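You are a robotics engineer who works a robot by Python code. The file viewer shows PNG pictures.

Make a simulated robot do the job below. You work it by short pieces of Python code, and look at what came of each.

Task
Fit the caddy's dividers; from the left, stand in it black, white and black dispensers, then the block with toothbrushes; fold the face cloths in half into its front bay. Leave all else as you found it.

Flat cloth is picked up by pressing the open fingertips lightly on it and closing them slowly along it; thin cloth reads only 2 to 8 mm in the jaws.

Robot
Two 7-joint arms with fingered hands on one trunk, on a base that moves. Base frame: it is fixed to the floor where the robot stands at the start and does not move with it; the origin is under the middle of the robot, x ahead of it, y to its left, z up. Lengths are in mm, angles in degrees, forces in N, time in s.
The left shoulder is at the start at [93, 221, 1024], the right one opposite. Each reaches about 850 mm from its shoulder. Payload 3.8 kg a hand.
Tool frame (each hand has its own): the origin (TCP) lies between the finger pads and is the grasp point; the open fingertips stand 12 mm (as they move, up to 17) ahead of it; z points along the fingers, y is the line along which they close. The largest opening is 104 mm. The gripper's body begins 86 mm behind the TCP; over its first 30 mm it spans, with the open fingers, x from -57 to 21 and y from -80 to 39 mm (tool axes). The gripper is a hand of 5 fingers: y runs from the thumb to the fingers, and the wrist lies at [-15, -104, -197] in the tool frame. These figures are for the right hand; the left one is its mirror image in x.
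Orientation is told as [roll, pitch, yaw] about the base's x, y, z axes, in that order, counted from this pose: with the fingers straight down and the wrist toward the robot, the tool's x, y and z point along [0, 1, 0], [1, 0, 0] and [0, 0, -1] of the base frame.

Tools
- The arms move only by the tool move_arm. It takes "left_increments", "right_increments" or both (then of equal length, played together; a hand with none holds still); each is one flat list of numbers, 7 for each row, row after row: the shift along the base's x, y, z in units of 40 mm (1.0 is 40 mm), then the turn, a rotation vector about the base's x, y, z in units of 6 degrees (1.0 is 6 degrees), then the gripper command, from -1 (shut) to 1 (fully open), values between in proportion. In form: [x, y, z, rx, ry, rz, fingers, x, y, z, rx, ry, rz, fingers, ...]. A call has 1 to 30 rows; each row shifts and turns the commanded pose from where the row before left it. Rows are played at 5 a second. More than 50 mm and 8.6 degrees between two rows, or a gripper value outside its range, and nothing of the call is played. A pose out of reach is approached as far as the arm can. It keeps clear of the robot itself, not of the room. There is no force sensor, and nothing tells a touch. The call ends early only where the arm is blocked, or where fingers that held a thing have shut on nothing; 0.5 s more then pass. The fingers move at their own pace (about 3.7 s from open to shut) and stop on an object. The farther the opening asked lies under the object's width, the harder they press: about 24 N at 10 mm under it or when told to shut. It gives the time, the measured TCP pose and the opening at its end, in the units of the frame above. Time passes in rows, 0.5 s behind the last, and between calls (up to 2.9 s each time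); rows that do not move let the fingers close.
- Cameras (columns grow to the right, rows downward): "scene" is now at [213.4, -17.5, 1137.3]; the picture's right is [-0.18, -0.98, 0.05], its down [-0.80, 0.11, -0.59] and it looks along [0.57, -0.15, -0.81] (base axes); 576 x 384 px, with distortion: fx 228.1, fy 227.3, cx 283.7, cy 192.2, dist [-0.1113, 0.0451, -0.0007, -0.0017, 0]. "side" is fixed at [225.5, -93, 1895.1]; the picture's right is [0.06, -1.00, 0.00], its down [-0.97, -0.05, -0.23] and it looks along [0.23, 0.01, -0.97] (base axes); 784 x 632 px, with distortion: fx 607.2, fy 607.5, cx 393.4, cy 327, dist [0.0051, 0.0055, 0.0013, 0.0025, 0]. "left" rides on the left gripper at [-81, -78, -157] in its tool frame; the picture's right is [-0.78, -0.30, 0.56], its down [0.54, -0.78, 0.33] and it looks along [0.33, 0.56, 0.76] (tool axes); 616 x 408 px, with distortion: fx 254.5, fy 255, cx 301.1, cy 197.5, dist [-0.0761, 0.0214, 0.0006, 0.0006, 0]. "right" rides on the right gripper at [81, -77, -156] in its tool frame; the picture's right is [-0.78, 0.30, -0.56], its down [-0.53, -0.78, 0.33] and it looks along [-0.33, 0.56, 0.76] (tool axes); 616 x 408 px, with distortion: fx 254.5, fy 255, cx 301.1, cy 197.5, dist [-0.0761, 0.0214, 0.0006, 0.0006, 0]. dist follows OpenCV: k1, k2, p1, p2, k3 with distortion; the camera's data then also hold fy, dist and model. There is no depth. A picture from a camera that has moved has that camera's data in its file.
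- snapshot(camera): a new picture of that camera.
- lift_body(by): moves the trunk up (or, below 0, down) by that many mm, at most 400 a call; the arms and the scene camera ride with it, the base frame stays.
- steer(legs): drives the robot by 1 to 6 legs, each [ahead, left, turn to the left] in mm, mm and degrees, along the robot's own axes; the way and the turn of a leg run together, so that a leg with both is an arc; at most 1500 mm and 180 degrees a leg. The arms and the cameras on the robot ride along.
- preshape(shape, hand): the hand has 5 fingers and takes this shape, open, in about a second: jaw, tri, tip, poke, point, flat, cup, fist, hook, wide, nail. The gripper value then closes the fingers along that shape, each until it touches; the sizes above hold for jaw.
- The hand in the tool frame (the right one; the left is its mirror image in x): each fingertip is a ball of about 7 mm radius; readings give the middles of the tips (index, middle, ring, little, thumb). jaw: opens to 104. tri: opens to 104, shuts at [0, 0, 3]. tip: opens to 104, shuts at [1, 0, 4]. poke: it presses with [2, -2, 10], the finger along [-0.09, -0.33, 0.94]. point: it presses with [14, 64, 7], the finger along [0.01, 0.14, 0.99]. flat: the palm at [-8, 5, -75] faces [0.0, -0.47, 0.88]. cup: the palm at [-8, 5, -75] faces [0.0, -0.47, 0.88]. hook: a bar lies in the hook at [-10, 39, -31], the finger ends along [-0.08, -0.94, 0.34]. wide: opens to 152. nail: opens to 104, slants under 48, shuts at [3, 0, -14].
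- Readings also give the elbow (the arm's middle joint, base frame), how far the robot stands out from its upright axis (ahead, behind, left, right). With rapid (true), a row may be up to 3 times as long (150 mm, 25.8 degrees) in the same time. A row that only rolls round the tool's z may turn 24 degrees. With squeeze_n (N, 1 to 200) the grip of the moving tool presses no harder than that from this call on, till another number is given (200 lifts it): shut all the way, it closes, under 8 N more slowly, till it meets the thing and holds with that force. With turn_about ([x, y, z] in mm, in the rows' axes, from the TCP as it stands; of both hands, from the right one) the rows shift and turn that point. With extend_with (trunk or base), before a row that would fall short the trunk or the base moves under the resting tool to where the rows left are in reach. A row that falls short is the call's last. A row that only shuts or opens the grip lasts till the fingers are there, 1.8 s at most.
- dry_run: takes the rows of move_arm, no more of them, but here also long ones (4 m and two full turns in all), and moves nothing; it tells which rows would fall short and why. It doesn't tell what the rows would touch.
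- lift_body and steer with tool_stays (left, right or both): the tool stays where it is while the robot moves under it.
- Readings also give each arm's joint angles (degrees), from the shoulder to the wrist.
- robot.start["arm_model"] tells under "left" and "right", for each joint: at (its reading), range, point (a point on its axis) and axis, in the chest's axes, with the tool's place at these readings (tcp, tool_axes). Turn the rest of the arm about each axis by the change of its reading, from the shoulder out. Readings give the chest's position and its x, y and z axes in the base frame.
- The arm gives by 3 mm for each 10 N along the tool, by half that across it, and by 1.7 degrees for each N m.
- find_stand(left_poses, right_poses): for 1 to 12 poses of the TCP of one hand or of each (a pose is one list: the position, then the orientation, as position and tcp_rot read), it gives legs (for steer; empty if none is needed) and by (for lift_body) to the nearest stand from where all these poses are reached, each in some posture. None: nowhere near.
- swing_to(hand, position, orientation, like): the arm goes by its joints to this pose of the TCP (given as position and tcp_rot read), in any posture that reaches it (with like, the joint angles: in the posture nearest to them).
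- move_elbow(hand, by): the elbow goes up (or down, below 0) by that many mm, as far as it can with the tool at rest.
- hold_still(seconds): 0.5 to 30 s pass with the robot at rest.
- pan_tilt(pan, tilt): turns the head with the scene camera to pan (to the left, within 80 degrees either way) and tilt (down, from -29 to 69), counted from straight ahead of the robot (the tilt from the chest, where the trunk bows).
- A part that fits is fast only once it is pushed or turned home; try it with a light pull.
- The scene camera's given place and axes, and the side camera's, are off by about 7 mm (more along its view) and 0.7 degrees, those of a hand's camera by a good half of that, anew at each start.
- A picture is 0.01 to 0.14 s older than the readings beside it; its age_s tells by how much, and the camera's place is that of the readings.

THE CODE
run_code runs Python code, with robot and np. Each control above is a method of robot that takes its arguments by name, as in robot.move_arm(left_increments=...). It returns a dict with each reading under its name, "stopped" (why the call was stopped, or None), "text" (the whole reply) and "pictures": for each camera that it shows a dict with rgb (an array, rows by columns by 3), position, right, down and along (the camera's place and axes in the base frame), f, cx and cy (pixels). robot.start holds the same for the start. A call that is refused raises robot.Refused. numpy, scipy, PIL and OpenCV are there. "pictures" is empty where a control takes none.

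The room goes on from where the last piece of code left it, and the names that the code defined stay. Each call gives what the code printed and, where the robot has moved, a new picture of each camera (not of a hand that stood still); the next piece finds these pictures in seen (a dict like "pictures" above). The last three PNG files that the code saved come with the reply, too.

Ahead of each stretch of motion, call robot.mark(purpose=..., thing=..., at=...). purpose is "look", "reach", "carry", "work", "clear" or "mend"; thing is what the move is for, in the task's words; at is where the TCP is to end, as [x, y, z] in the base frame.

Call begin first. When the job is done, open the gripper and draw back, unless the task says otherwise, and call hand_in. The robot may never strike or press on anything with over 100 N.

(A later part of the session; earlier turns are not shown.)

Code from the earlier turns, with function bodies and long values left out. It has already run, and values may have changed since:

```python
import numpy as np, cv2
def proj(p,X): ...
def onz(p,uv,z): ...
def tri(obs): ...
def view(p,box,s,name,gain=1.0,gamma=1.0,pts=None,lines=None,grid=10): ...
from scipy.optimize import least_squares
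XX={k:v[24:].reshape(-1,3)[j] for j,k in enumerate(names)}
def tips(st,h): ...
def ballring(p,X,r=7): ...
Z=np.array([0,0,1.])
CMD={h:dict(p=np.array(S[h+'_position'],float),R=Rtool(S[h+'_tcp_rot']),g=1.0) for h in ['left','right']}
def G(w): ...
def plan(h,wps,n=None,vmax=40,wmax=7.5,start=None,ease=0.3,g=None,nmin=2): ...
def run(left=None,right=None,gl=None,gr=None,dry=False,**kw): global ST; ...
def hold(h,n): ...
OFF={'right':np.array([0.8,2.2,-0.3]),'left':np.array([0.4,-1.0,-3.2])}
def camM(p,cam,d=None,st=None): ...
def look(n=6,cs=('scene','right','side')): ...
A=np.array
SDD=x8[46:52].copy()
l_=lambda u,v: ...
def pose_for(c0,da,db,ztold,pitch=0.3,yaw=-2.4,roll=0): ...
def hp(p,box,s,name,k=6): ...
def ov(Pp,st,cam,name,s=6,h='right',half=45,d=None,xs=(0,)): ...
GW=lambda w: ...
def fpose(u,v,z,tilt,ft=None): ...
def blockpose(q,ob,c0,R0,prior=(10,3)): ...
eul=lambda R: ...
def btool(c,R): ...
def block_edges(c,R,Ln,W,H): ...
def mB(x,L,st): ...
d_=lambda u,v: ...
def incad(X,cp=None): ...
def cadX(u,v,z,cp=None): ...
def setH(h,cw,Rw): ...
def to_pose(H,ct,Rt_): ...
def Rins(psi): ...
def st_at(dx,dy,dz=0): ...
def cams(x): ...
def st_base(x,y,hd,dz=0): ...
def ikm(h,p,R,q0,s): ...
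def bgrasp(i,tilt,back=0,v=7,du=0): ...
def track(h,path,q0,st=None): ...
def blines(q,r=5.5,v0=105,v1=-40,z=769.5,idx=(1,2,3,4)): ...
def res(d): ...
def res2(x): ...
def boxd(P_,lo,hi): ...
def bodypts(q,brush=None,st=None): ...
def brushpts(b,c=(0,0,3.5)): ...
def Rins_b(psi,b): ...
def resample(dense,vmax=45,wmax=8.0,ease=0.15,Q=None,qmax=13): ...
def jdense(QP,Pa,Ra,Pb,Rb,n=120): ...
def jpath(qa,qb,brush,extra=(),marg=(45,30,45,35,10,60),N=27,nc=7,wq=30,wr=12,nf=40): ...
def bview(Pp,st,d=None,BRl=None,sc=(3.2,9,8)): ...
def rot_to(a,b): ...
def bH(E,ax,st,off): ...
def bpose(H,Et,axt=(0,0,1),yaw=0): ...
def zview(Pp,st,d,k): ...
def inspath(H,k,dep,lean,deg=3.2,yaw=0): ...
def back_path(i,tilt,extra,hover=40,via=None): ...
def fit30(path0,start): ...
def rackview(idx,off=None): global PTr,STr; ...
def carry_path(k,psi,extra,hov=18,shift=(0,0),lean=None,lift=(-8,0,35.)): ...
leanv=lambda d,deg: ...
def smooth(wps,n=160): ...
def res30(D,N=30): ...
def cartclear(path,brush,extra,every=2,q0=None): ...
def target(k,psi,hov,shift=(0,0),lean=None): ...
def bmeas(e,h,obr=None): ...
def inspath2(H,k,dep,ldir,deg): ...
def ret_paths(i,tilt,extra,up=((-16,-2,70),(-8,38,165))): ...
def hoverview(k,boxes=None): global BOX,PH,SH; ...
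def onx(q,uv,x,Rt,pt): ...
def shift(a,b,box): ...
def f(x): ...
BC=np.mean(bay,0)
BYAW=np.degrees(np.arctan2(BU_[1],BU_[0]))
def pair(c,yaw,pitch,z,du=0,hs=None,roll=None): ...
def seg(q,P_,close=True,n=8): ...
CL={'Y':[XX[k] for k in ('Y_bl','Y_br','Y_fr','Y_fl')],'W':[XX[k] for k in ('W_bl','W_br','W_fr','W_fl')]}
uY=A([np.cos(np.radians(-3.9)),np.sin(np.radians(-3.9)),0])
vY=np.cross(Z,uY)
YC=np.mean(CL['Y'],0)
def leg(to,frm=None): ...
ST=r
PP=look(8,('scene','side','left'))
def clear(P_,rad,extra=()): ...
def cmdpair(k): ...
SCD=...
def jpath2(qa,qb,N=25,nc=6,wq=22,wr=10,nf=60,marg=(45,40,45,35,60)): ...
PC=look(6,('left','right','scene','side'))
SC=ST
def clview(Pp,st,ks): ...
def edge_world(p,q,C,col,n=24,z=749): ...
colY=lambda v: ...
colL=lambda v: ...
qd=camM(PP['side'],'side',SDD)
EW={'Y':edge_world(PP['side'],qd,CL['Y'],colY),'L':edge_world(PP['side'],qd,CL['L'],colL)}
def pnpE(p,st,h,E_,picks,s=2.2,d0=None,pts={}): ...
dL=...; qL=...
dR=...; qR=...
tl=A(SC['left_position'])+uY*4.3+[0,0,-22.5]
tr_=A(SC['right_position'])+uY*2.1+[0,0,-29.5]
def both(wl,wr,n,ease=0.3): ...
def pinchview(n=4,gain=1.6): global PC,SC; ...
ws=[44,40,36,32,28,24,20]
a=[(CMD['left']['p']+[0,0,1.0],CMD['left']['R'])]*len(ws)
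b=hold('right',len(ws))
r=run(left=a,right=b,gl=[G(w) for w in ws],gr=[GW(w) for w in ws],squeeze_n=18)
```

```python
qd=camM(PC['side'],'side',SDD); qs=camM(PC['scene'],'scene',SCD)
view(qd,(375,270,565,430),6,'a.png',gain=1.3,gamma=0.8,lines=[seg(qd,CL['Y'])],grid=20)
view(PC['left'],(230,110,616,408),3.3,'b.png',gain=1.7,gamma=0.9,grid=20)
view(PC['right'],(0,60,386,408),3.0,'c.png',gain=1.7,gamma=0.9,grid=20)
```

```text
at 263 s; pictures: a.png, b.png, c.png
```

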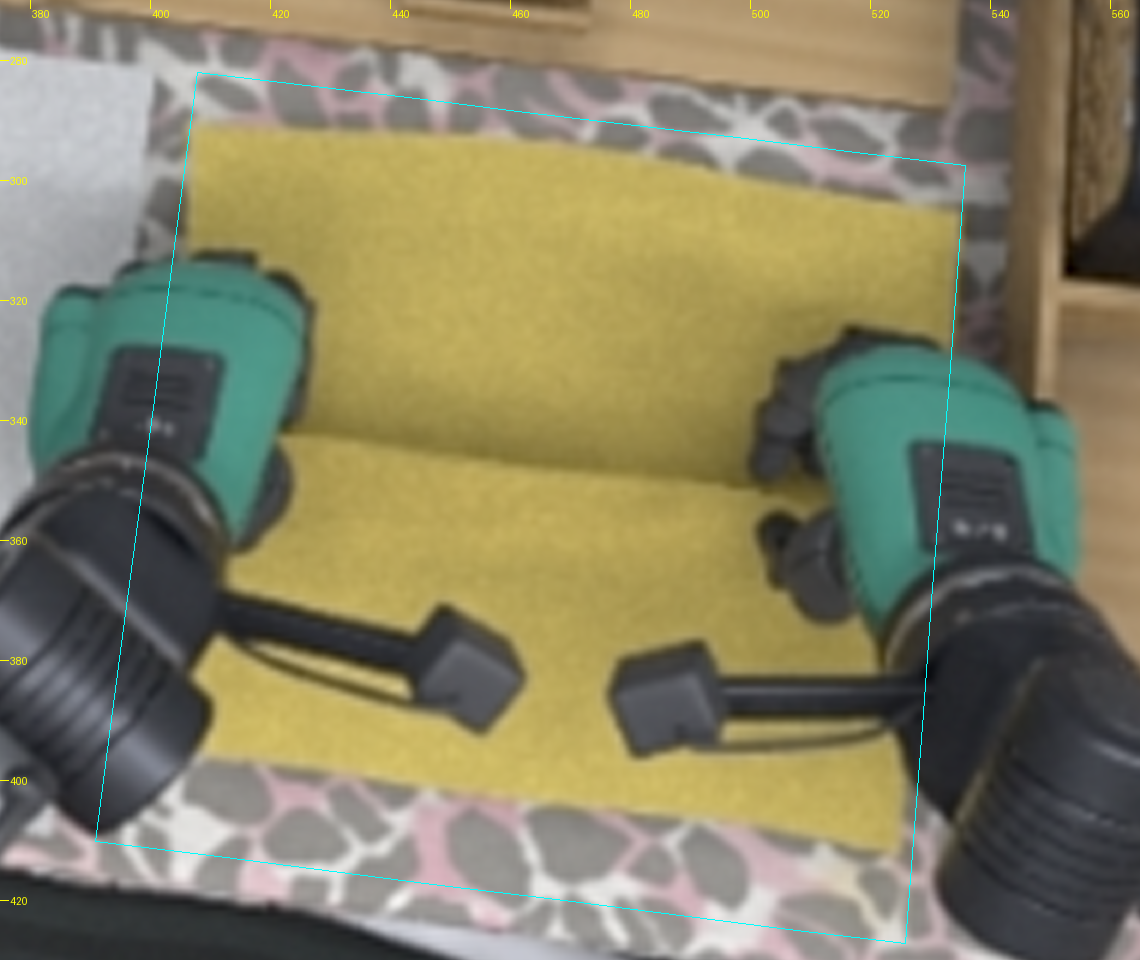

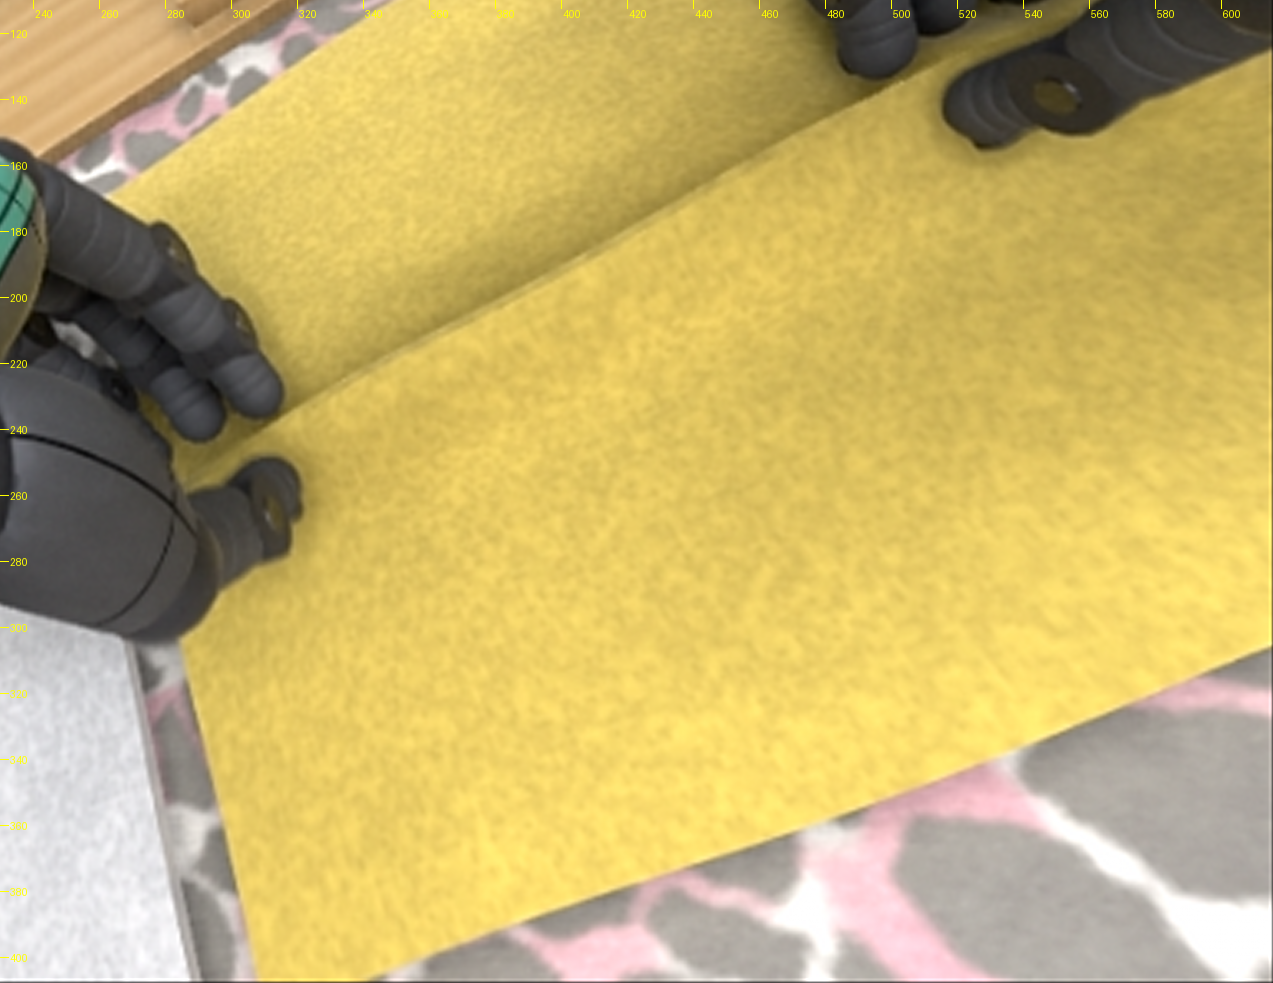

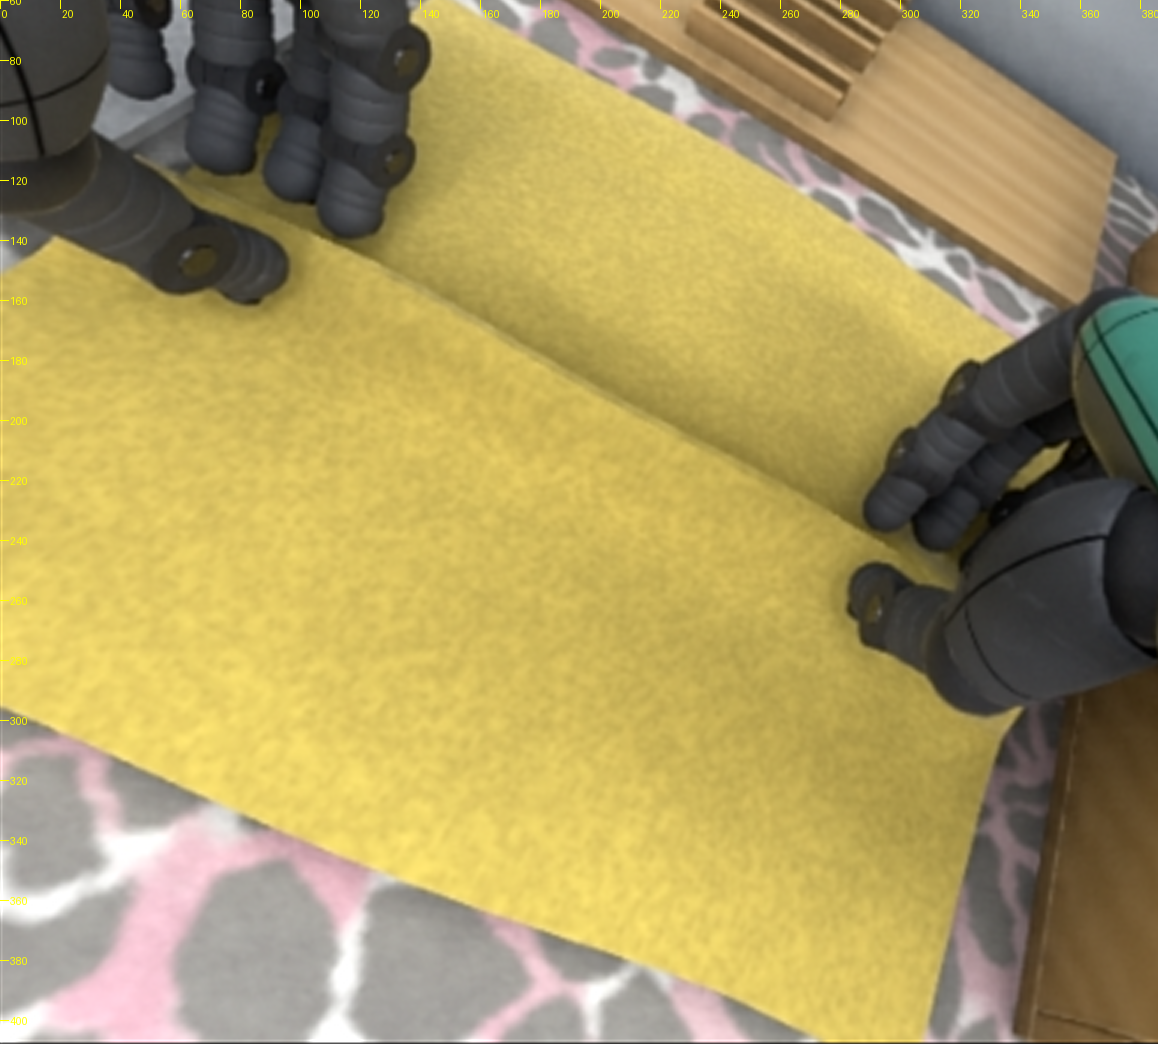

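```python
qL=camM(PC['left'],'left',dL,SC); qR=camM(PC['right'],'right',dR,SC)
def hit(q,uv,v0):
    pass
def uz_at(q,uvs,v0):
    """line in the (u,z) plane at lateral position v0 that an image curve sweeps"""
    out=[]
    for z in (750,760,770,780):
        P_=A([onz(q,u,z) for u in uvs])-YC; o=np.argsort(P_@vY); out.append(np.round(np.interp(v0,(P_@vY)[o],(P_@uY)[o]),1))
    return out
cs=[(375+x/6,270+y/6) for x,y in ((290,433),(380,440),(470,457),(600,474),(740,487))]
cl_=[(230+x/3.3,110+y/3.3) for x,y in ((200,460),(290,412),(420,340),(570,263),(720,177),(880,93),(980,45))]
cr=[(x/3,60+y/3) for x,y in ((140,158),(250,205),(400,275),(560,372),(700,443),(860,530))]
for v0 in (-40,0,40,70): print(v0,'side',uz_at(qd,cs,v0),'left',uz_at(qL,cl_,v0),'right',uz_at(qR,cr,v0))
for nm,us in (('back',[(192,127),(450,137),(700,168),(955,213)]),('front',[(200,757),(450,785),(700,820),(895,850)])):
    print(nm,[np.round([(onz(qd,(375+x/6,270+y/6),750)-YC)@uY,(onz(qd,(375+x/6,270+y/6),750)-YC)@vY]).tolist() for x,y in us])
for h,d in (('left',dL),('right',dR)): print(h,np.round((tips(SC,h)+d[:3]-YC)@A([uY,vY,Z]).T,1).tolist())
view(PC['scene'],(50,115,220,225),7,'a.png',gain=1.6,gamma=0.8,grid=20,lines=[seg(qs,[YC+uY*3+vY*v+[0,0,z] for v in (-127,127)],False) for z in (0,20)])
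```

```text
-40 side [np.float64(10.0), np.float64(7.9), np.float64(5.8), np.float64(3.7)] left [np.float64(14.1), np.float64(8.9), np.float64(3.6), np.float64(-1.6)] right [np.float64(12.5), np.float64(6.9), np.float64(1.3), np.float64(-4.3)]
0 side [np.float64(9.4), np.float64(7.2), np.float64(5.1), np.float64(3.0)] left [np.float64(13.4), np.float64(8.3), np.float64(3.2), np.float64(-1.9)] right [np.float64(11.8), np.float64(6.2), np.float64(0.6), np.float64(-5.0)]
40 side [np.float64(10.5), np.float64(8.3), np.float64(6.2), np.float64(4.0)] left [np.float64(13.8), np.float64(8.6), np.float64(3.4), np.float64(-1.7)] right [np.float64(11.5), np.float64(6.1), np.float64(0.7), np.float64(-4.7)]
70 side [np.float64(10.5), np.float64(8.4), np.float64(6.3), np.float64(4.1)] left [np.float64(13.4), np.float64(8.2), np.float64(3.0), np.float64(-2.2)] right [np.float64(12.8), np.float64(6.7), np.float64(0.7), np.float64(-5.3)]
back [[107.0, 125.0], [115.0, 41.0], [115.0, -41.0], [110.0, -124.0]]
front [[-97.0, 98.0], [-96.0, 19.0], [-96.0, -60.0], [-98.0, -121.0]]
left [[17.6, 84.9, 14.2], [21.9, 102.0, 12.0], [19.0, 118.0, 11.7], [19.6, 135.5, 22.3], [-4.3, 89.7, 15.1]]
right [[16.0, -67.1, 13.6], [20.3, -84.1, 11.1], [17.4, -100.0, 10.4], [17.4, -118.3, 20.9], [-5.5, -72.9, 14.3]]
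at 263 s; pictures: a.png
```

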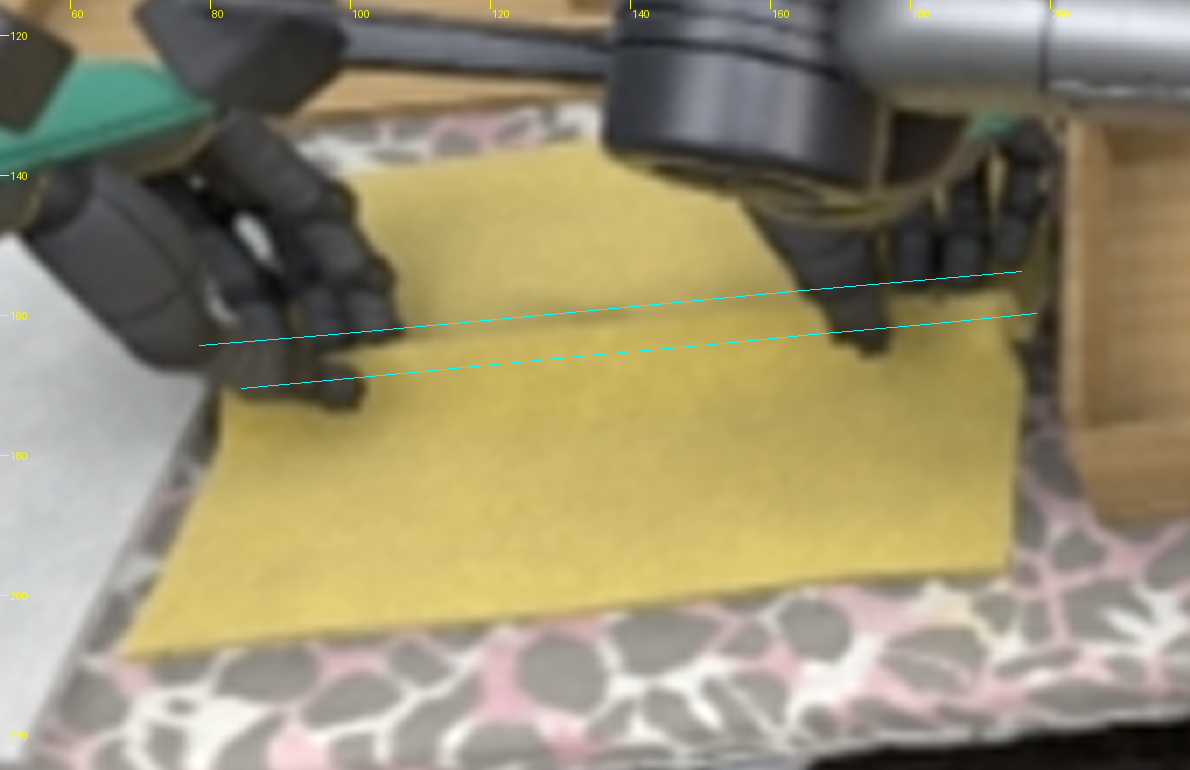

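```python
r=run(left=hold('left',2),right=hold('right',2),gl=-1,gr=-1,squeeze_n=18); print(r['left_fingertips'],r['right_fingertips'])
pinchview()
qd=camM(PC['side'],'side',SDD)
view(qd,(375,270,565,430),5,'c.png',gain=1.3,gamma=0.8,lines=[seg(qd,CL['Y'])],grid=20)
```

```text
t 264.4 stopped None base [-163.2, -391.6, -3.3] chest [-111.2, -393.4, 1037.1]
left [461.4, -125.8, 776.2] [-9.0, -2.3, -4.0] w 10.1 err [ 1.6 -0.2  2.7] q [105.2, 72.9, -98.0, 104.1, 68.9, -43.8, 42.7] elb [71.0, 89.1, 1017.9]
right [445.6, -287.3, 770.0] [9.5, -2.6, -2.9] w 11.4 err [0.6 1.2 2.9] q [94.2, 5.3, -86.6, 80.9, 39.9, -73.0, 83.4] elb [201.0, -631.0, 963.0]
[[-5.4, 10.6, 3.1], [11.9, 11.4, 2.6], [26.6, 9.9, 0.2], [42.5, 11.1, -12.1], [-0.8, -5.1, 0.2]] [[6.4, 10.5, 2.5], [-10.9, 13.6, 4.5], [-26.8, 8.8, 0.3], [-43.5, 10.2, -11.8], [1.3, -6.1, -0.4]]
at 264 s; pictures: scene, right, left, side, a.png, b.png, c.png
```

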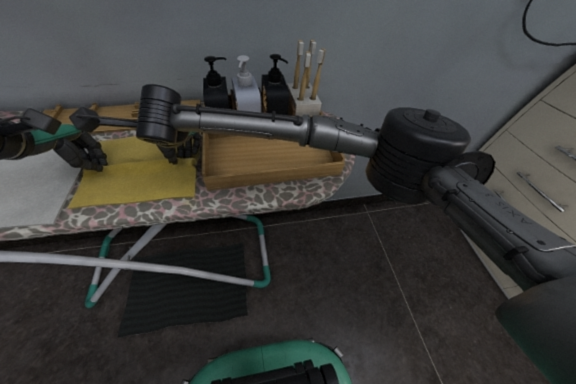

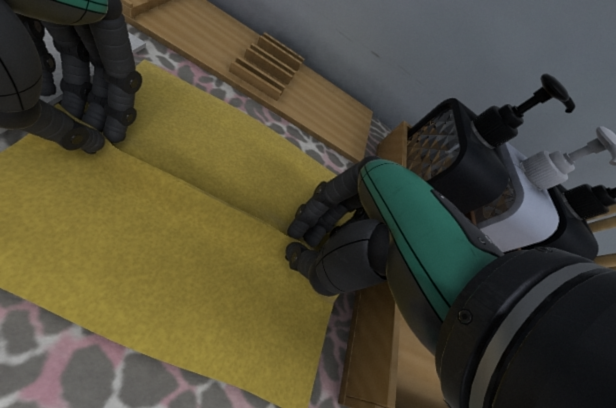

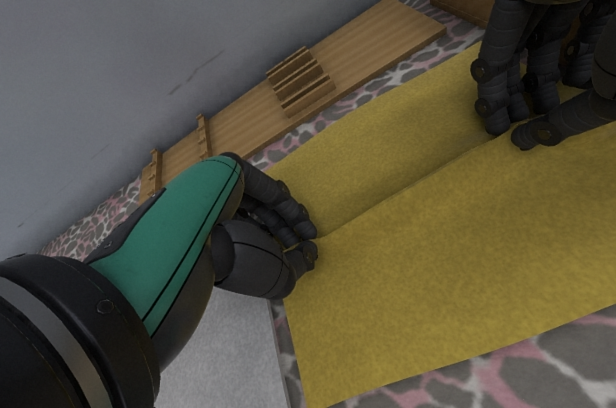

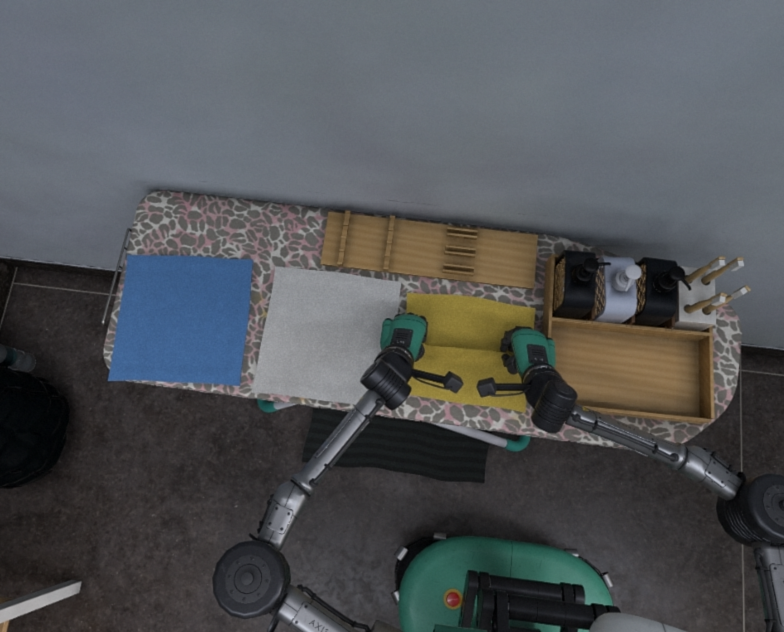

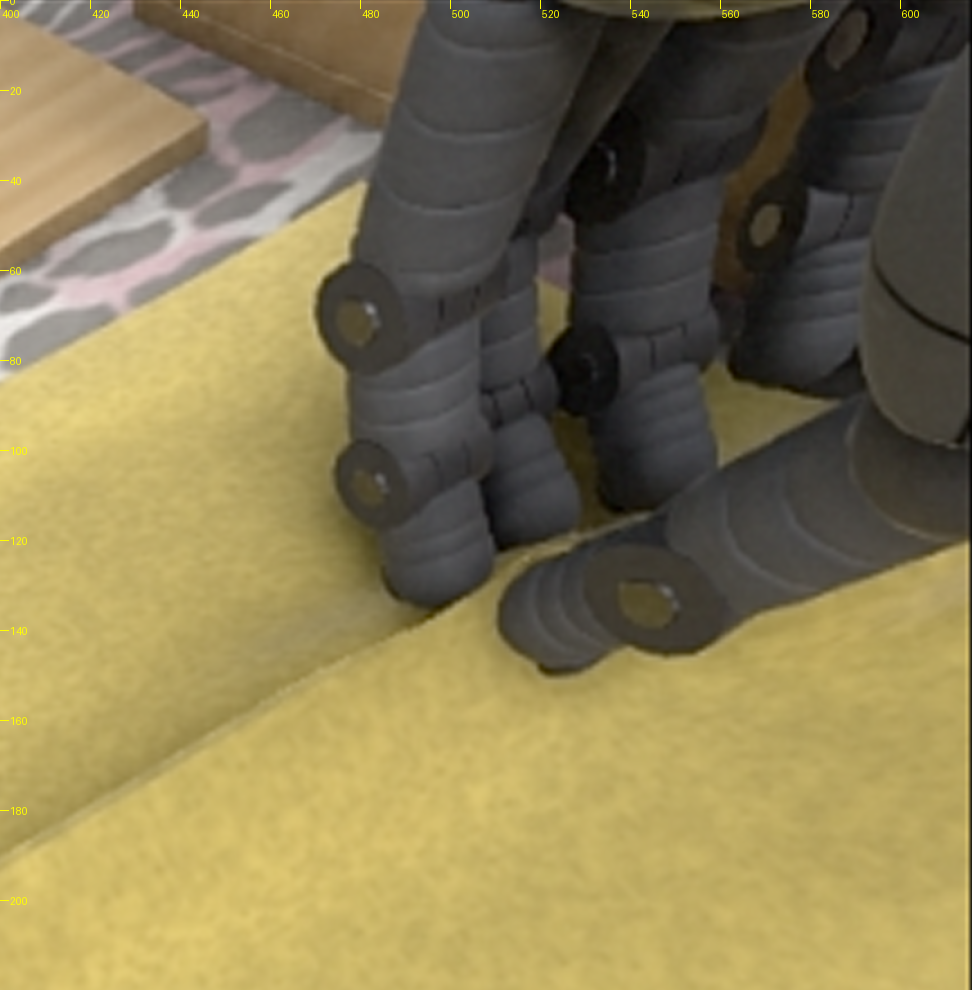

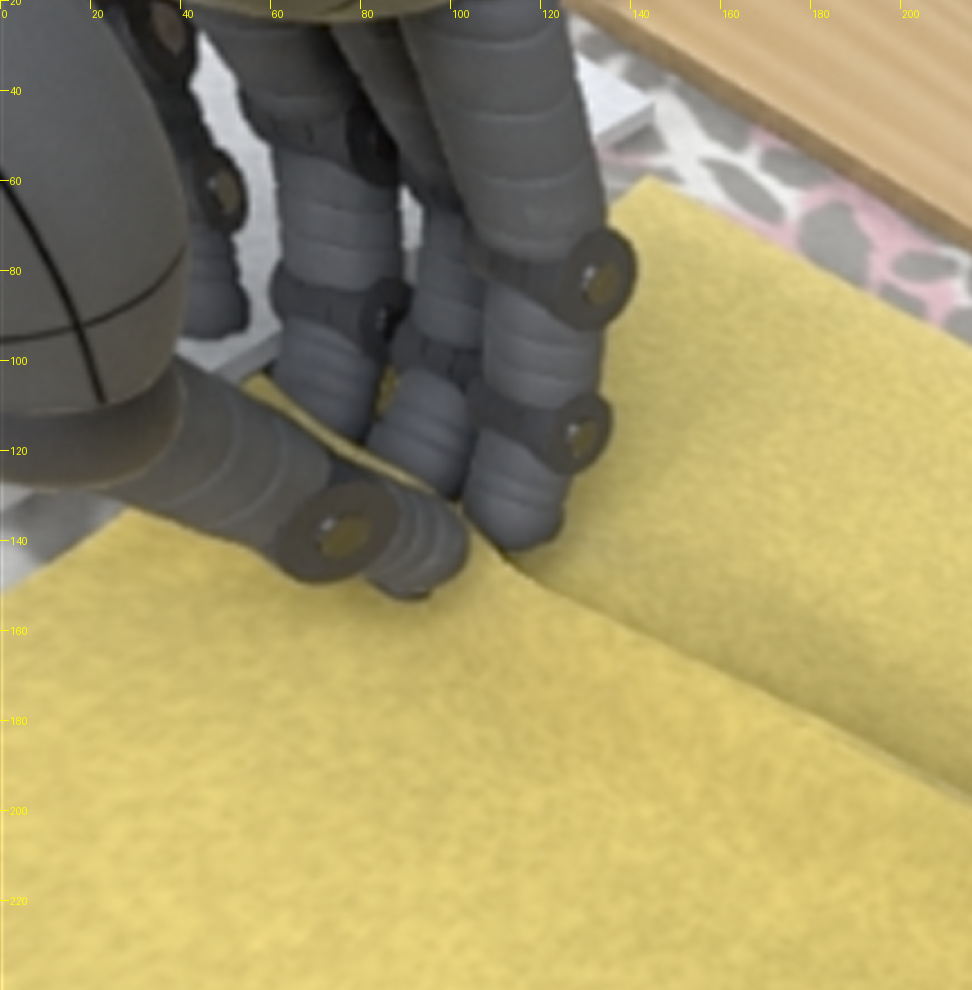

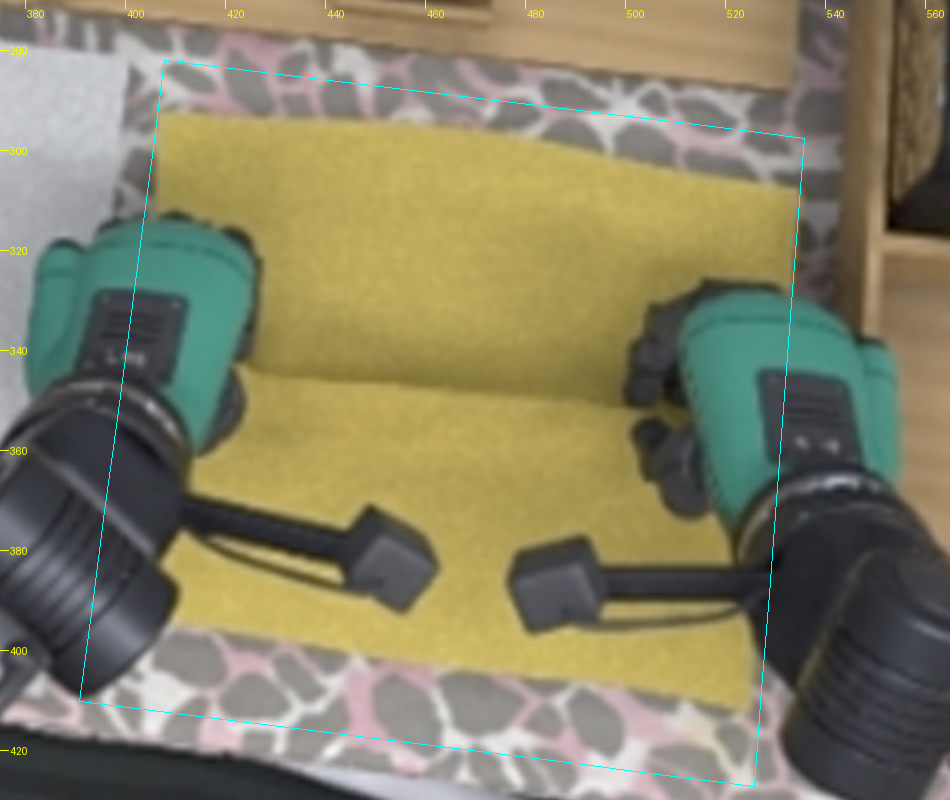

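```python
robot.mark(purpose='carry',thing='yellow face cloth',at=[float(x) for x in cmdpair(pair(BC,BYAW,-18,780,du=-35))['right'][0]])
PL0,PR0=CMD['left']['p'].copy(),CMD['right']['p'].copy()
a,b=both([(PL0+[0,0,45],None)],[(PR0+[0,0,46],None)],6)
r=run(left=a,right=b); print(r['left_fingertips'],r['right_fingertips'])
pinchview()
qd=camM(PC['side'],'side',SDD)
view(qd,(375,270,565,430),5,'c.png',gain=1.3,gamma=0.8,lines=[seg(qd,CL['Y'])],grid=20)
```

```text
t 266.7 stopped None base [-163.2, -391.6, -3.3] chest [-110.3, -393.0, 1037.0]
left [460.5, -125.4, 818.0] [-9.2, -1.9, -3.8] w 5.9 err [ 0.7  0.2 -0.5] q [108.1, 73.8, -94.4, 105.2, 73.2, -49.8, 40.3] elb [66.9, 91.1, 1026.0]
right [444.9, -287.8, 812.4] [9.3, -2.4, -3.1] w 8.3 err [-0.1  0.7 -0.7] q [97.1, 5.5, -82.9, 82.5, 42.8, -77.3, 81.2] elb [204.1, -631.9, 979.0]
[[-6.9, 10.4, 4.2], [10.8, 8.8, 2.2], [27.0, 4.9, -0.3], [41.9, 7.0, -11.8], [-1.2, -4.4, 1.8]] [[6.7, 10.1, 3.7], [-10.8, 11.5, 3.3], [-27.0, 5.9, 0.5], [-42.7, 8.0, -12.2], [1.9, -5.3, 0.7]]
at 267 s; pictures: scene, right, left, side, a.png, b.png, c.png
```

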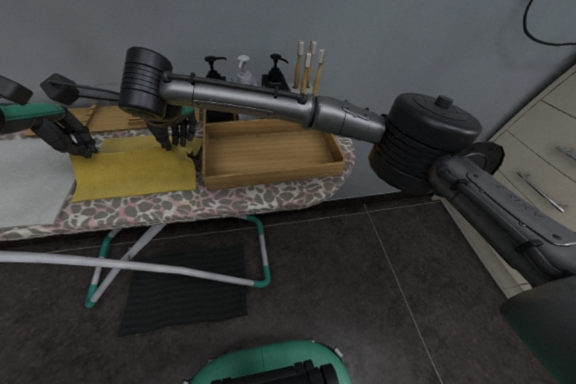

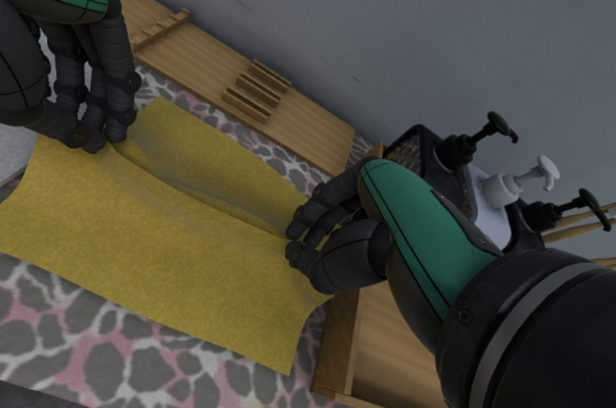

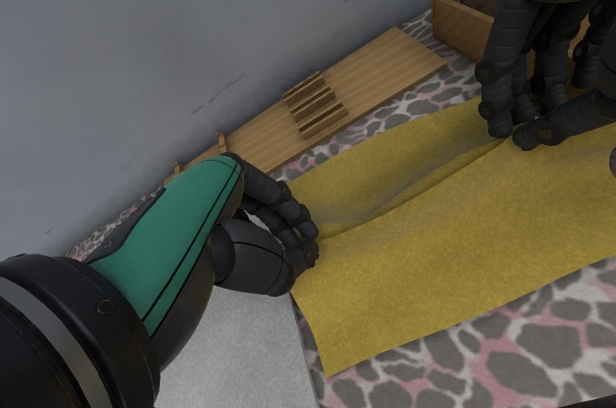

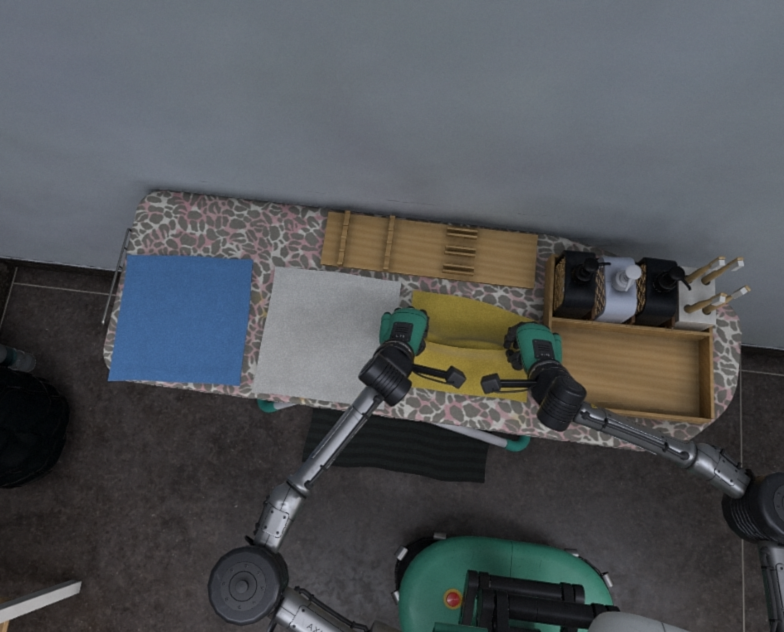

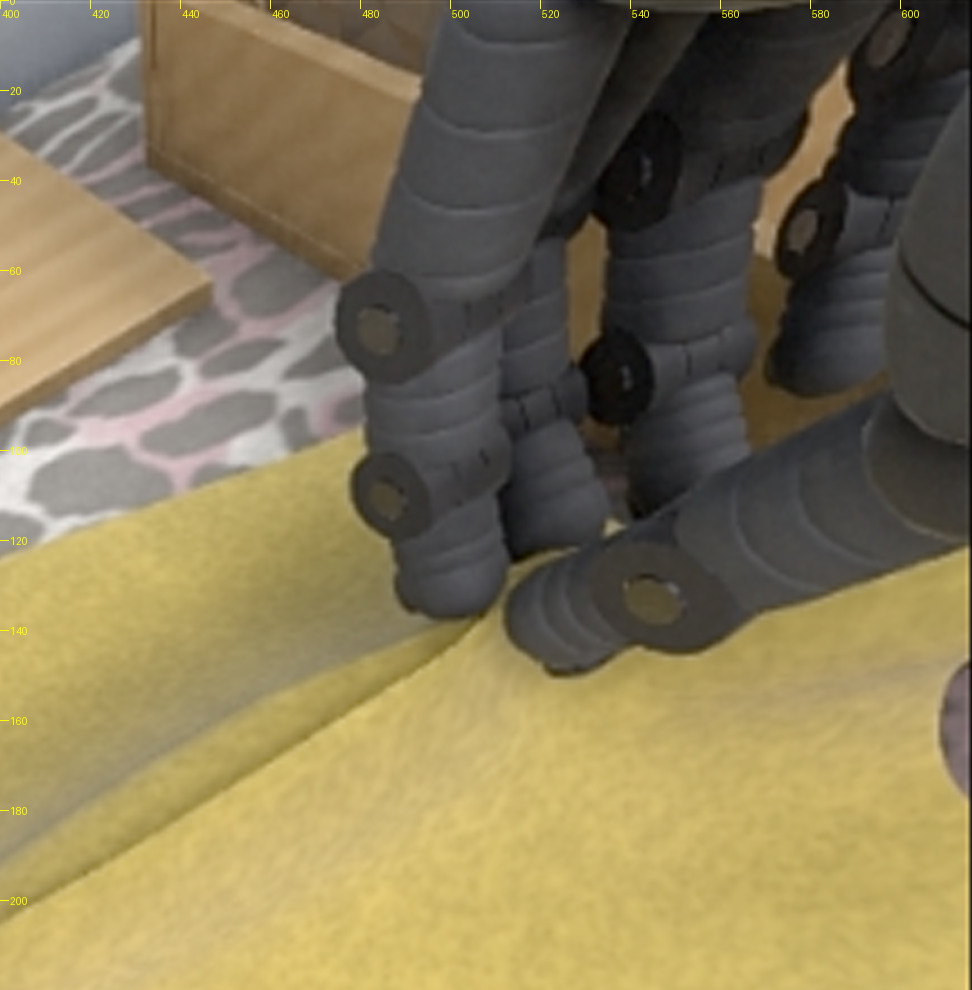

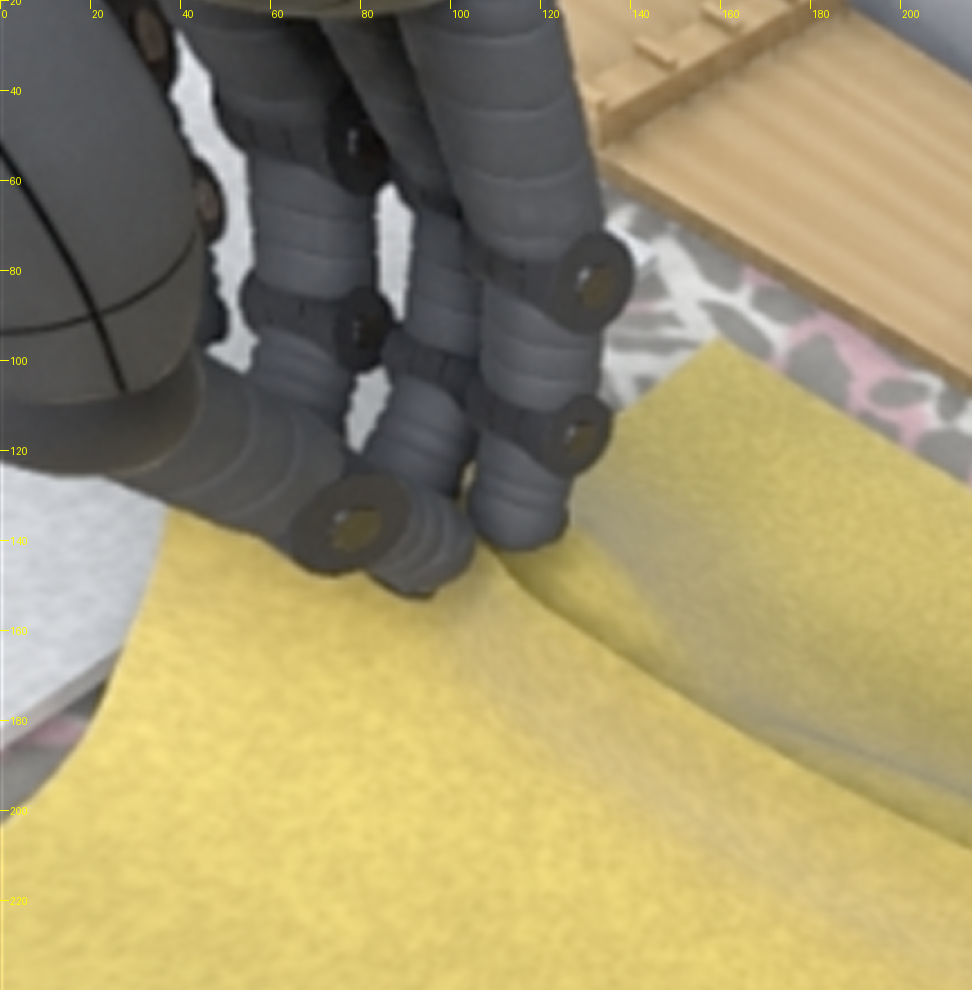

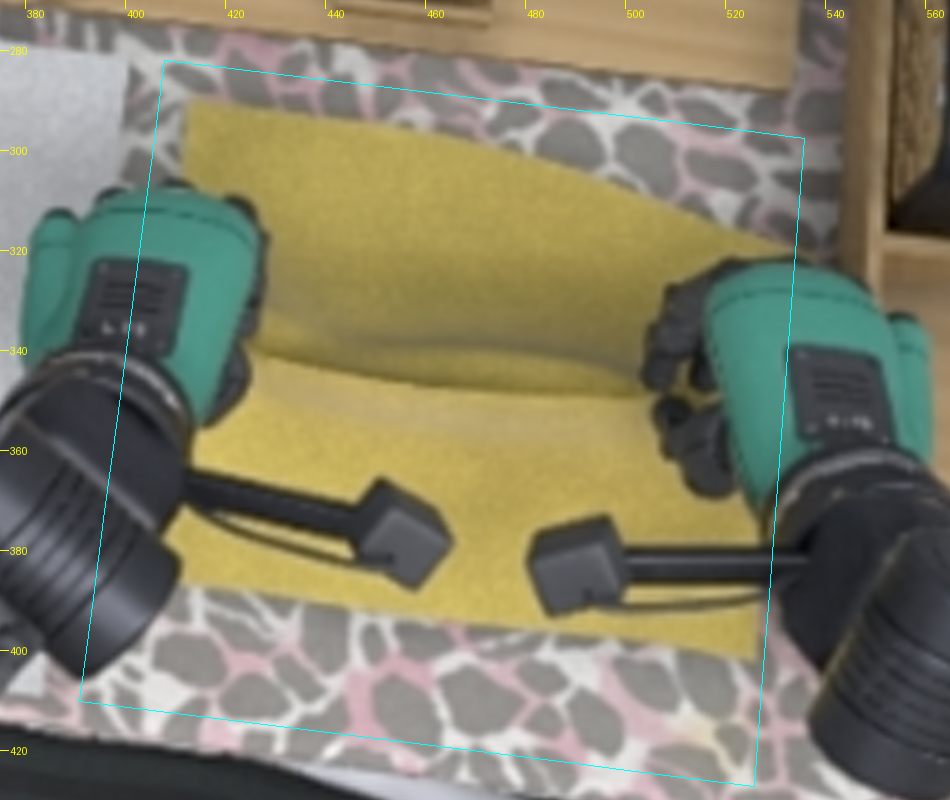

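```python
ZC={'left':776.2,'right':769.8}
robot.mark(purpose='mend',thing='yellow face cloth',at=[float(PR0[0]),float(PR0[1]),773.])
tl=np.r_[PL0[:2],ZC['left']+4]; tr_=np.r_[PR0[:2],ZC['right']+4]
a,b=both([(tl,None)],[(tr_,None)],6)
r=run(left=a+[a[-1]],right=b+[b[-1]],gl=[-1]*6+[G(56)],gr=[-1]*6+[GW(56)]); print(r['left_fingertips'],r['right_fingertips'])
def clothview():
    global PC,SC,qd
    PC=look(5,('left','right','scene','side')); SC=ST; qd=camM(PC['side'],'side',SDD)
    view(PC['left'],(216,20,616,408),2.6,'a.png',gain=1.7,gamma=0.9,grid=20); view(PC['right'],(0,20,400,408),2.6,'b.png',gain=1.7,gamma=0.9,grid=20)
    view(qd,(375,270,565,430),5,'c.png',gain=1.3,gamma=0.8,lines=[seg(qd,CL['Y'])],grid=20)
clothview()
```

```text
t 269.2 stopped None base [-163.2, -391.6, -3.3] chest [-110.3, -393.0, 1037.1]
left [460.5, -125.3, 779.7] [-9.1, -1.9, -3.8] w 55.6 err [ 0.7  0.3 -0.5] q [104.0, 73.1, -95.8, 104.3, 69.3, -45.1, 42.4] elb [70.0, 88.9, 1017.1]
right [445.6, -288.0, 773.4] [9.3, -2.3, -3.0] w 55.2 err [ 0.6  0.5 -0.4] q [94.3, 5.4, -86.0, 81.2, 40.2, -73.7, 83.0] elb [200.9, -631.1, 963.9]
[[-6.3, 34.7, 4.2], [11.3, 35.2, 4.3], [27.8, 35.7, 1.0], [43.6, 38.1, -12.9], [0.4, -35.7, 3.4]] [[6.6, 34.9, 3.0], [-11.4, 35.0, 4.5], [-27.4, 34.8, 0.0], [-43.1, 36.7, -11.6], [-0.1, -36.0, 2.4]]
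at 269 s; pictures: scene, right, left, side, a.png, b.png, c.png
```

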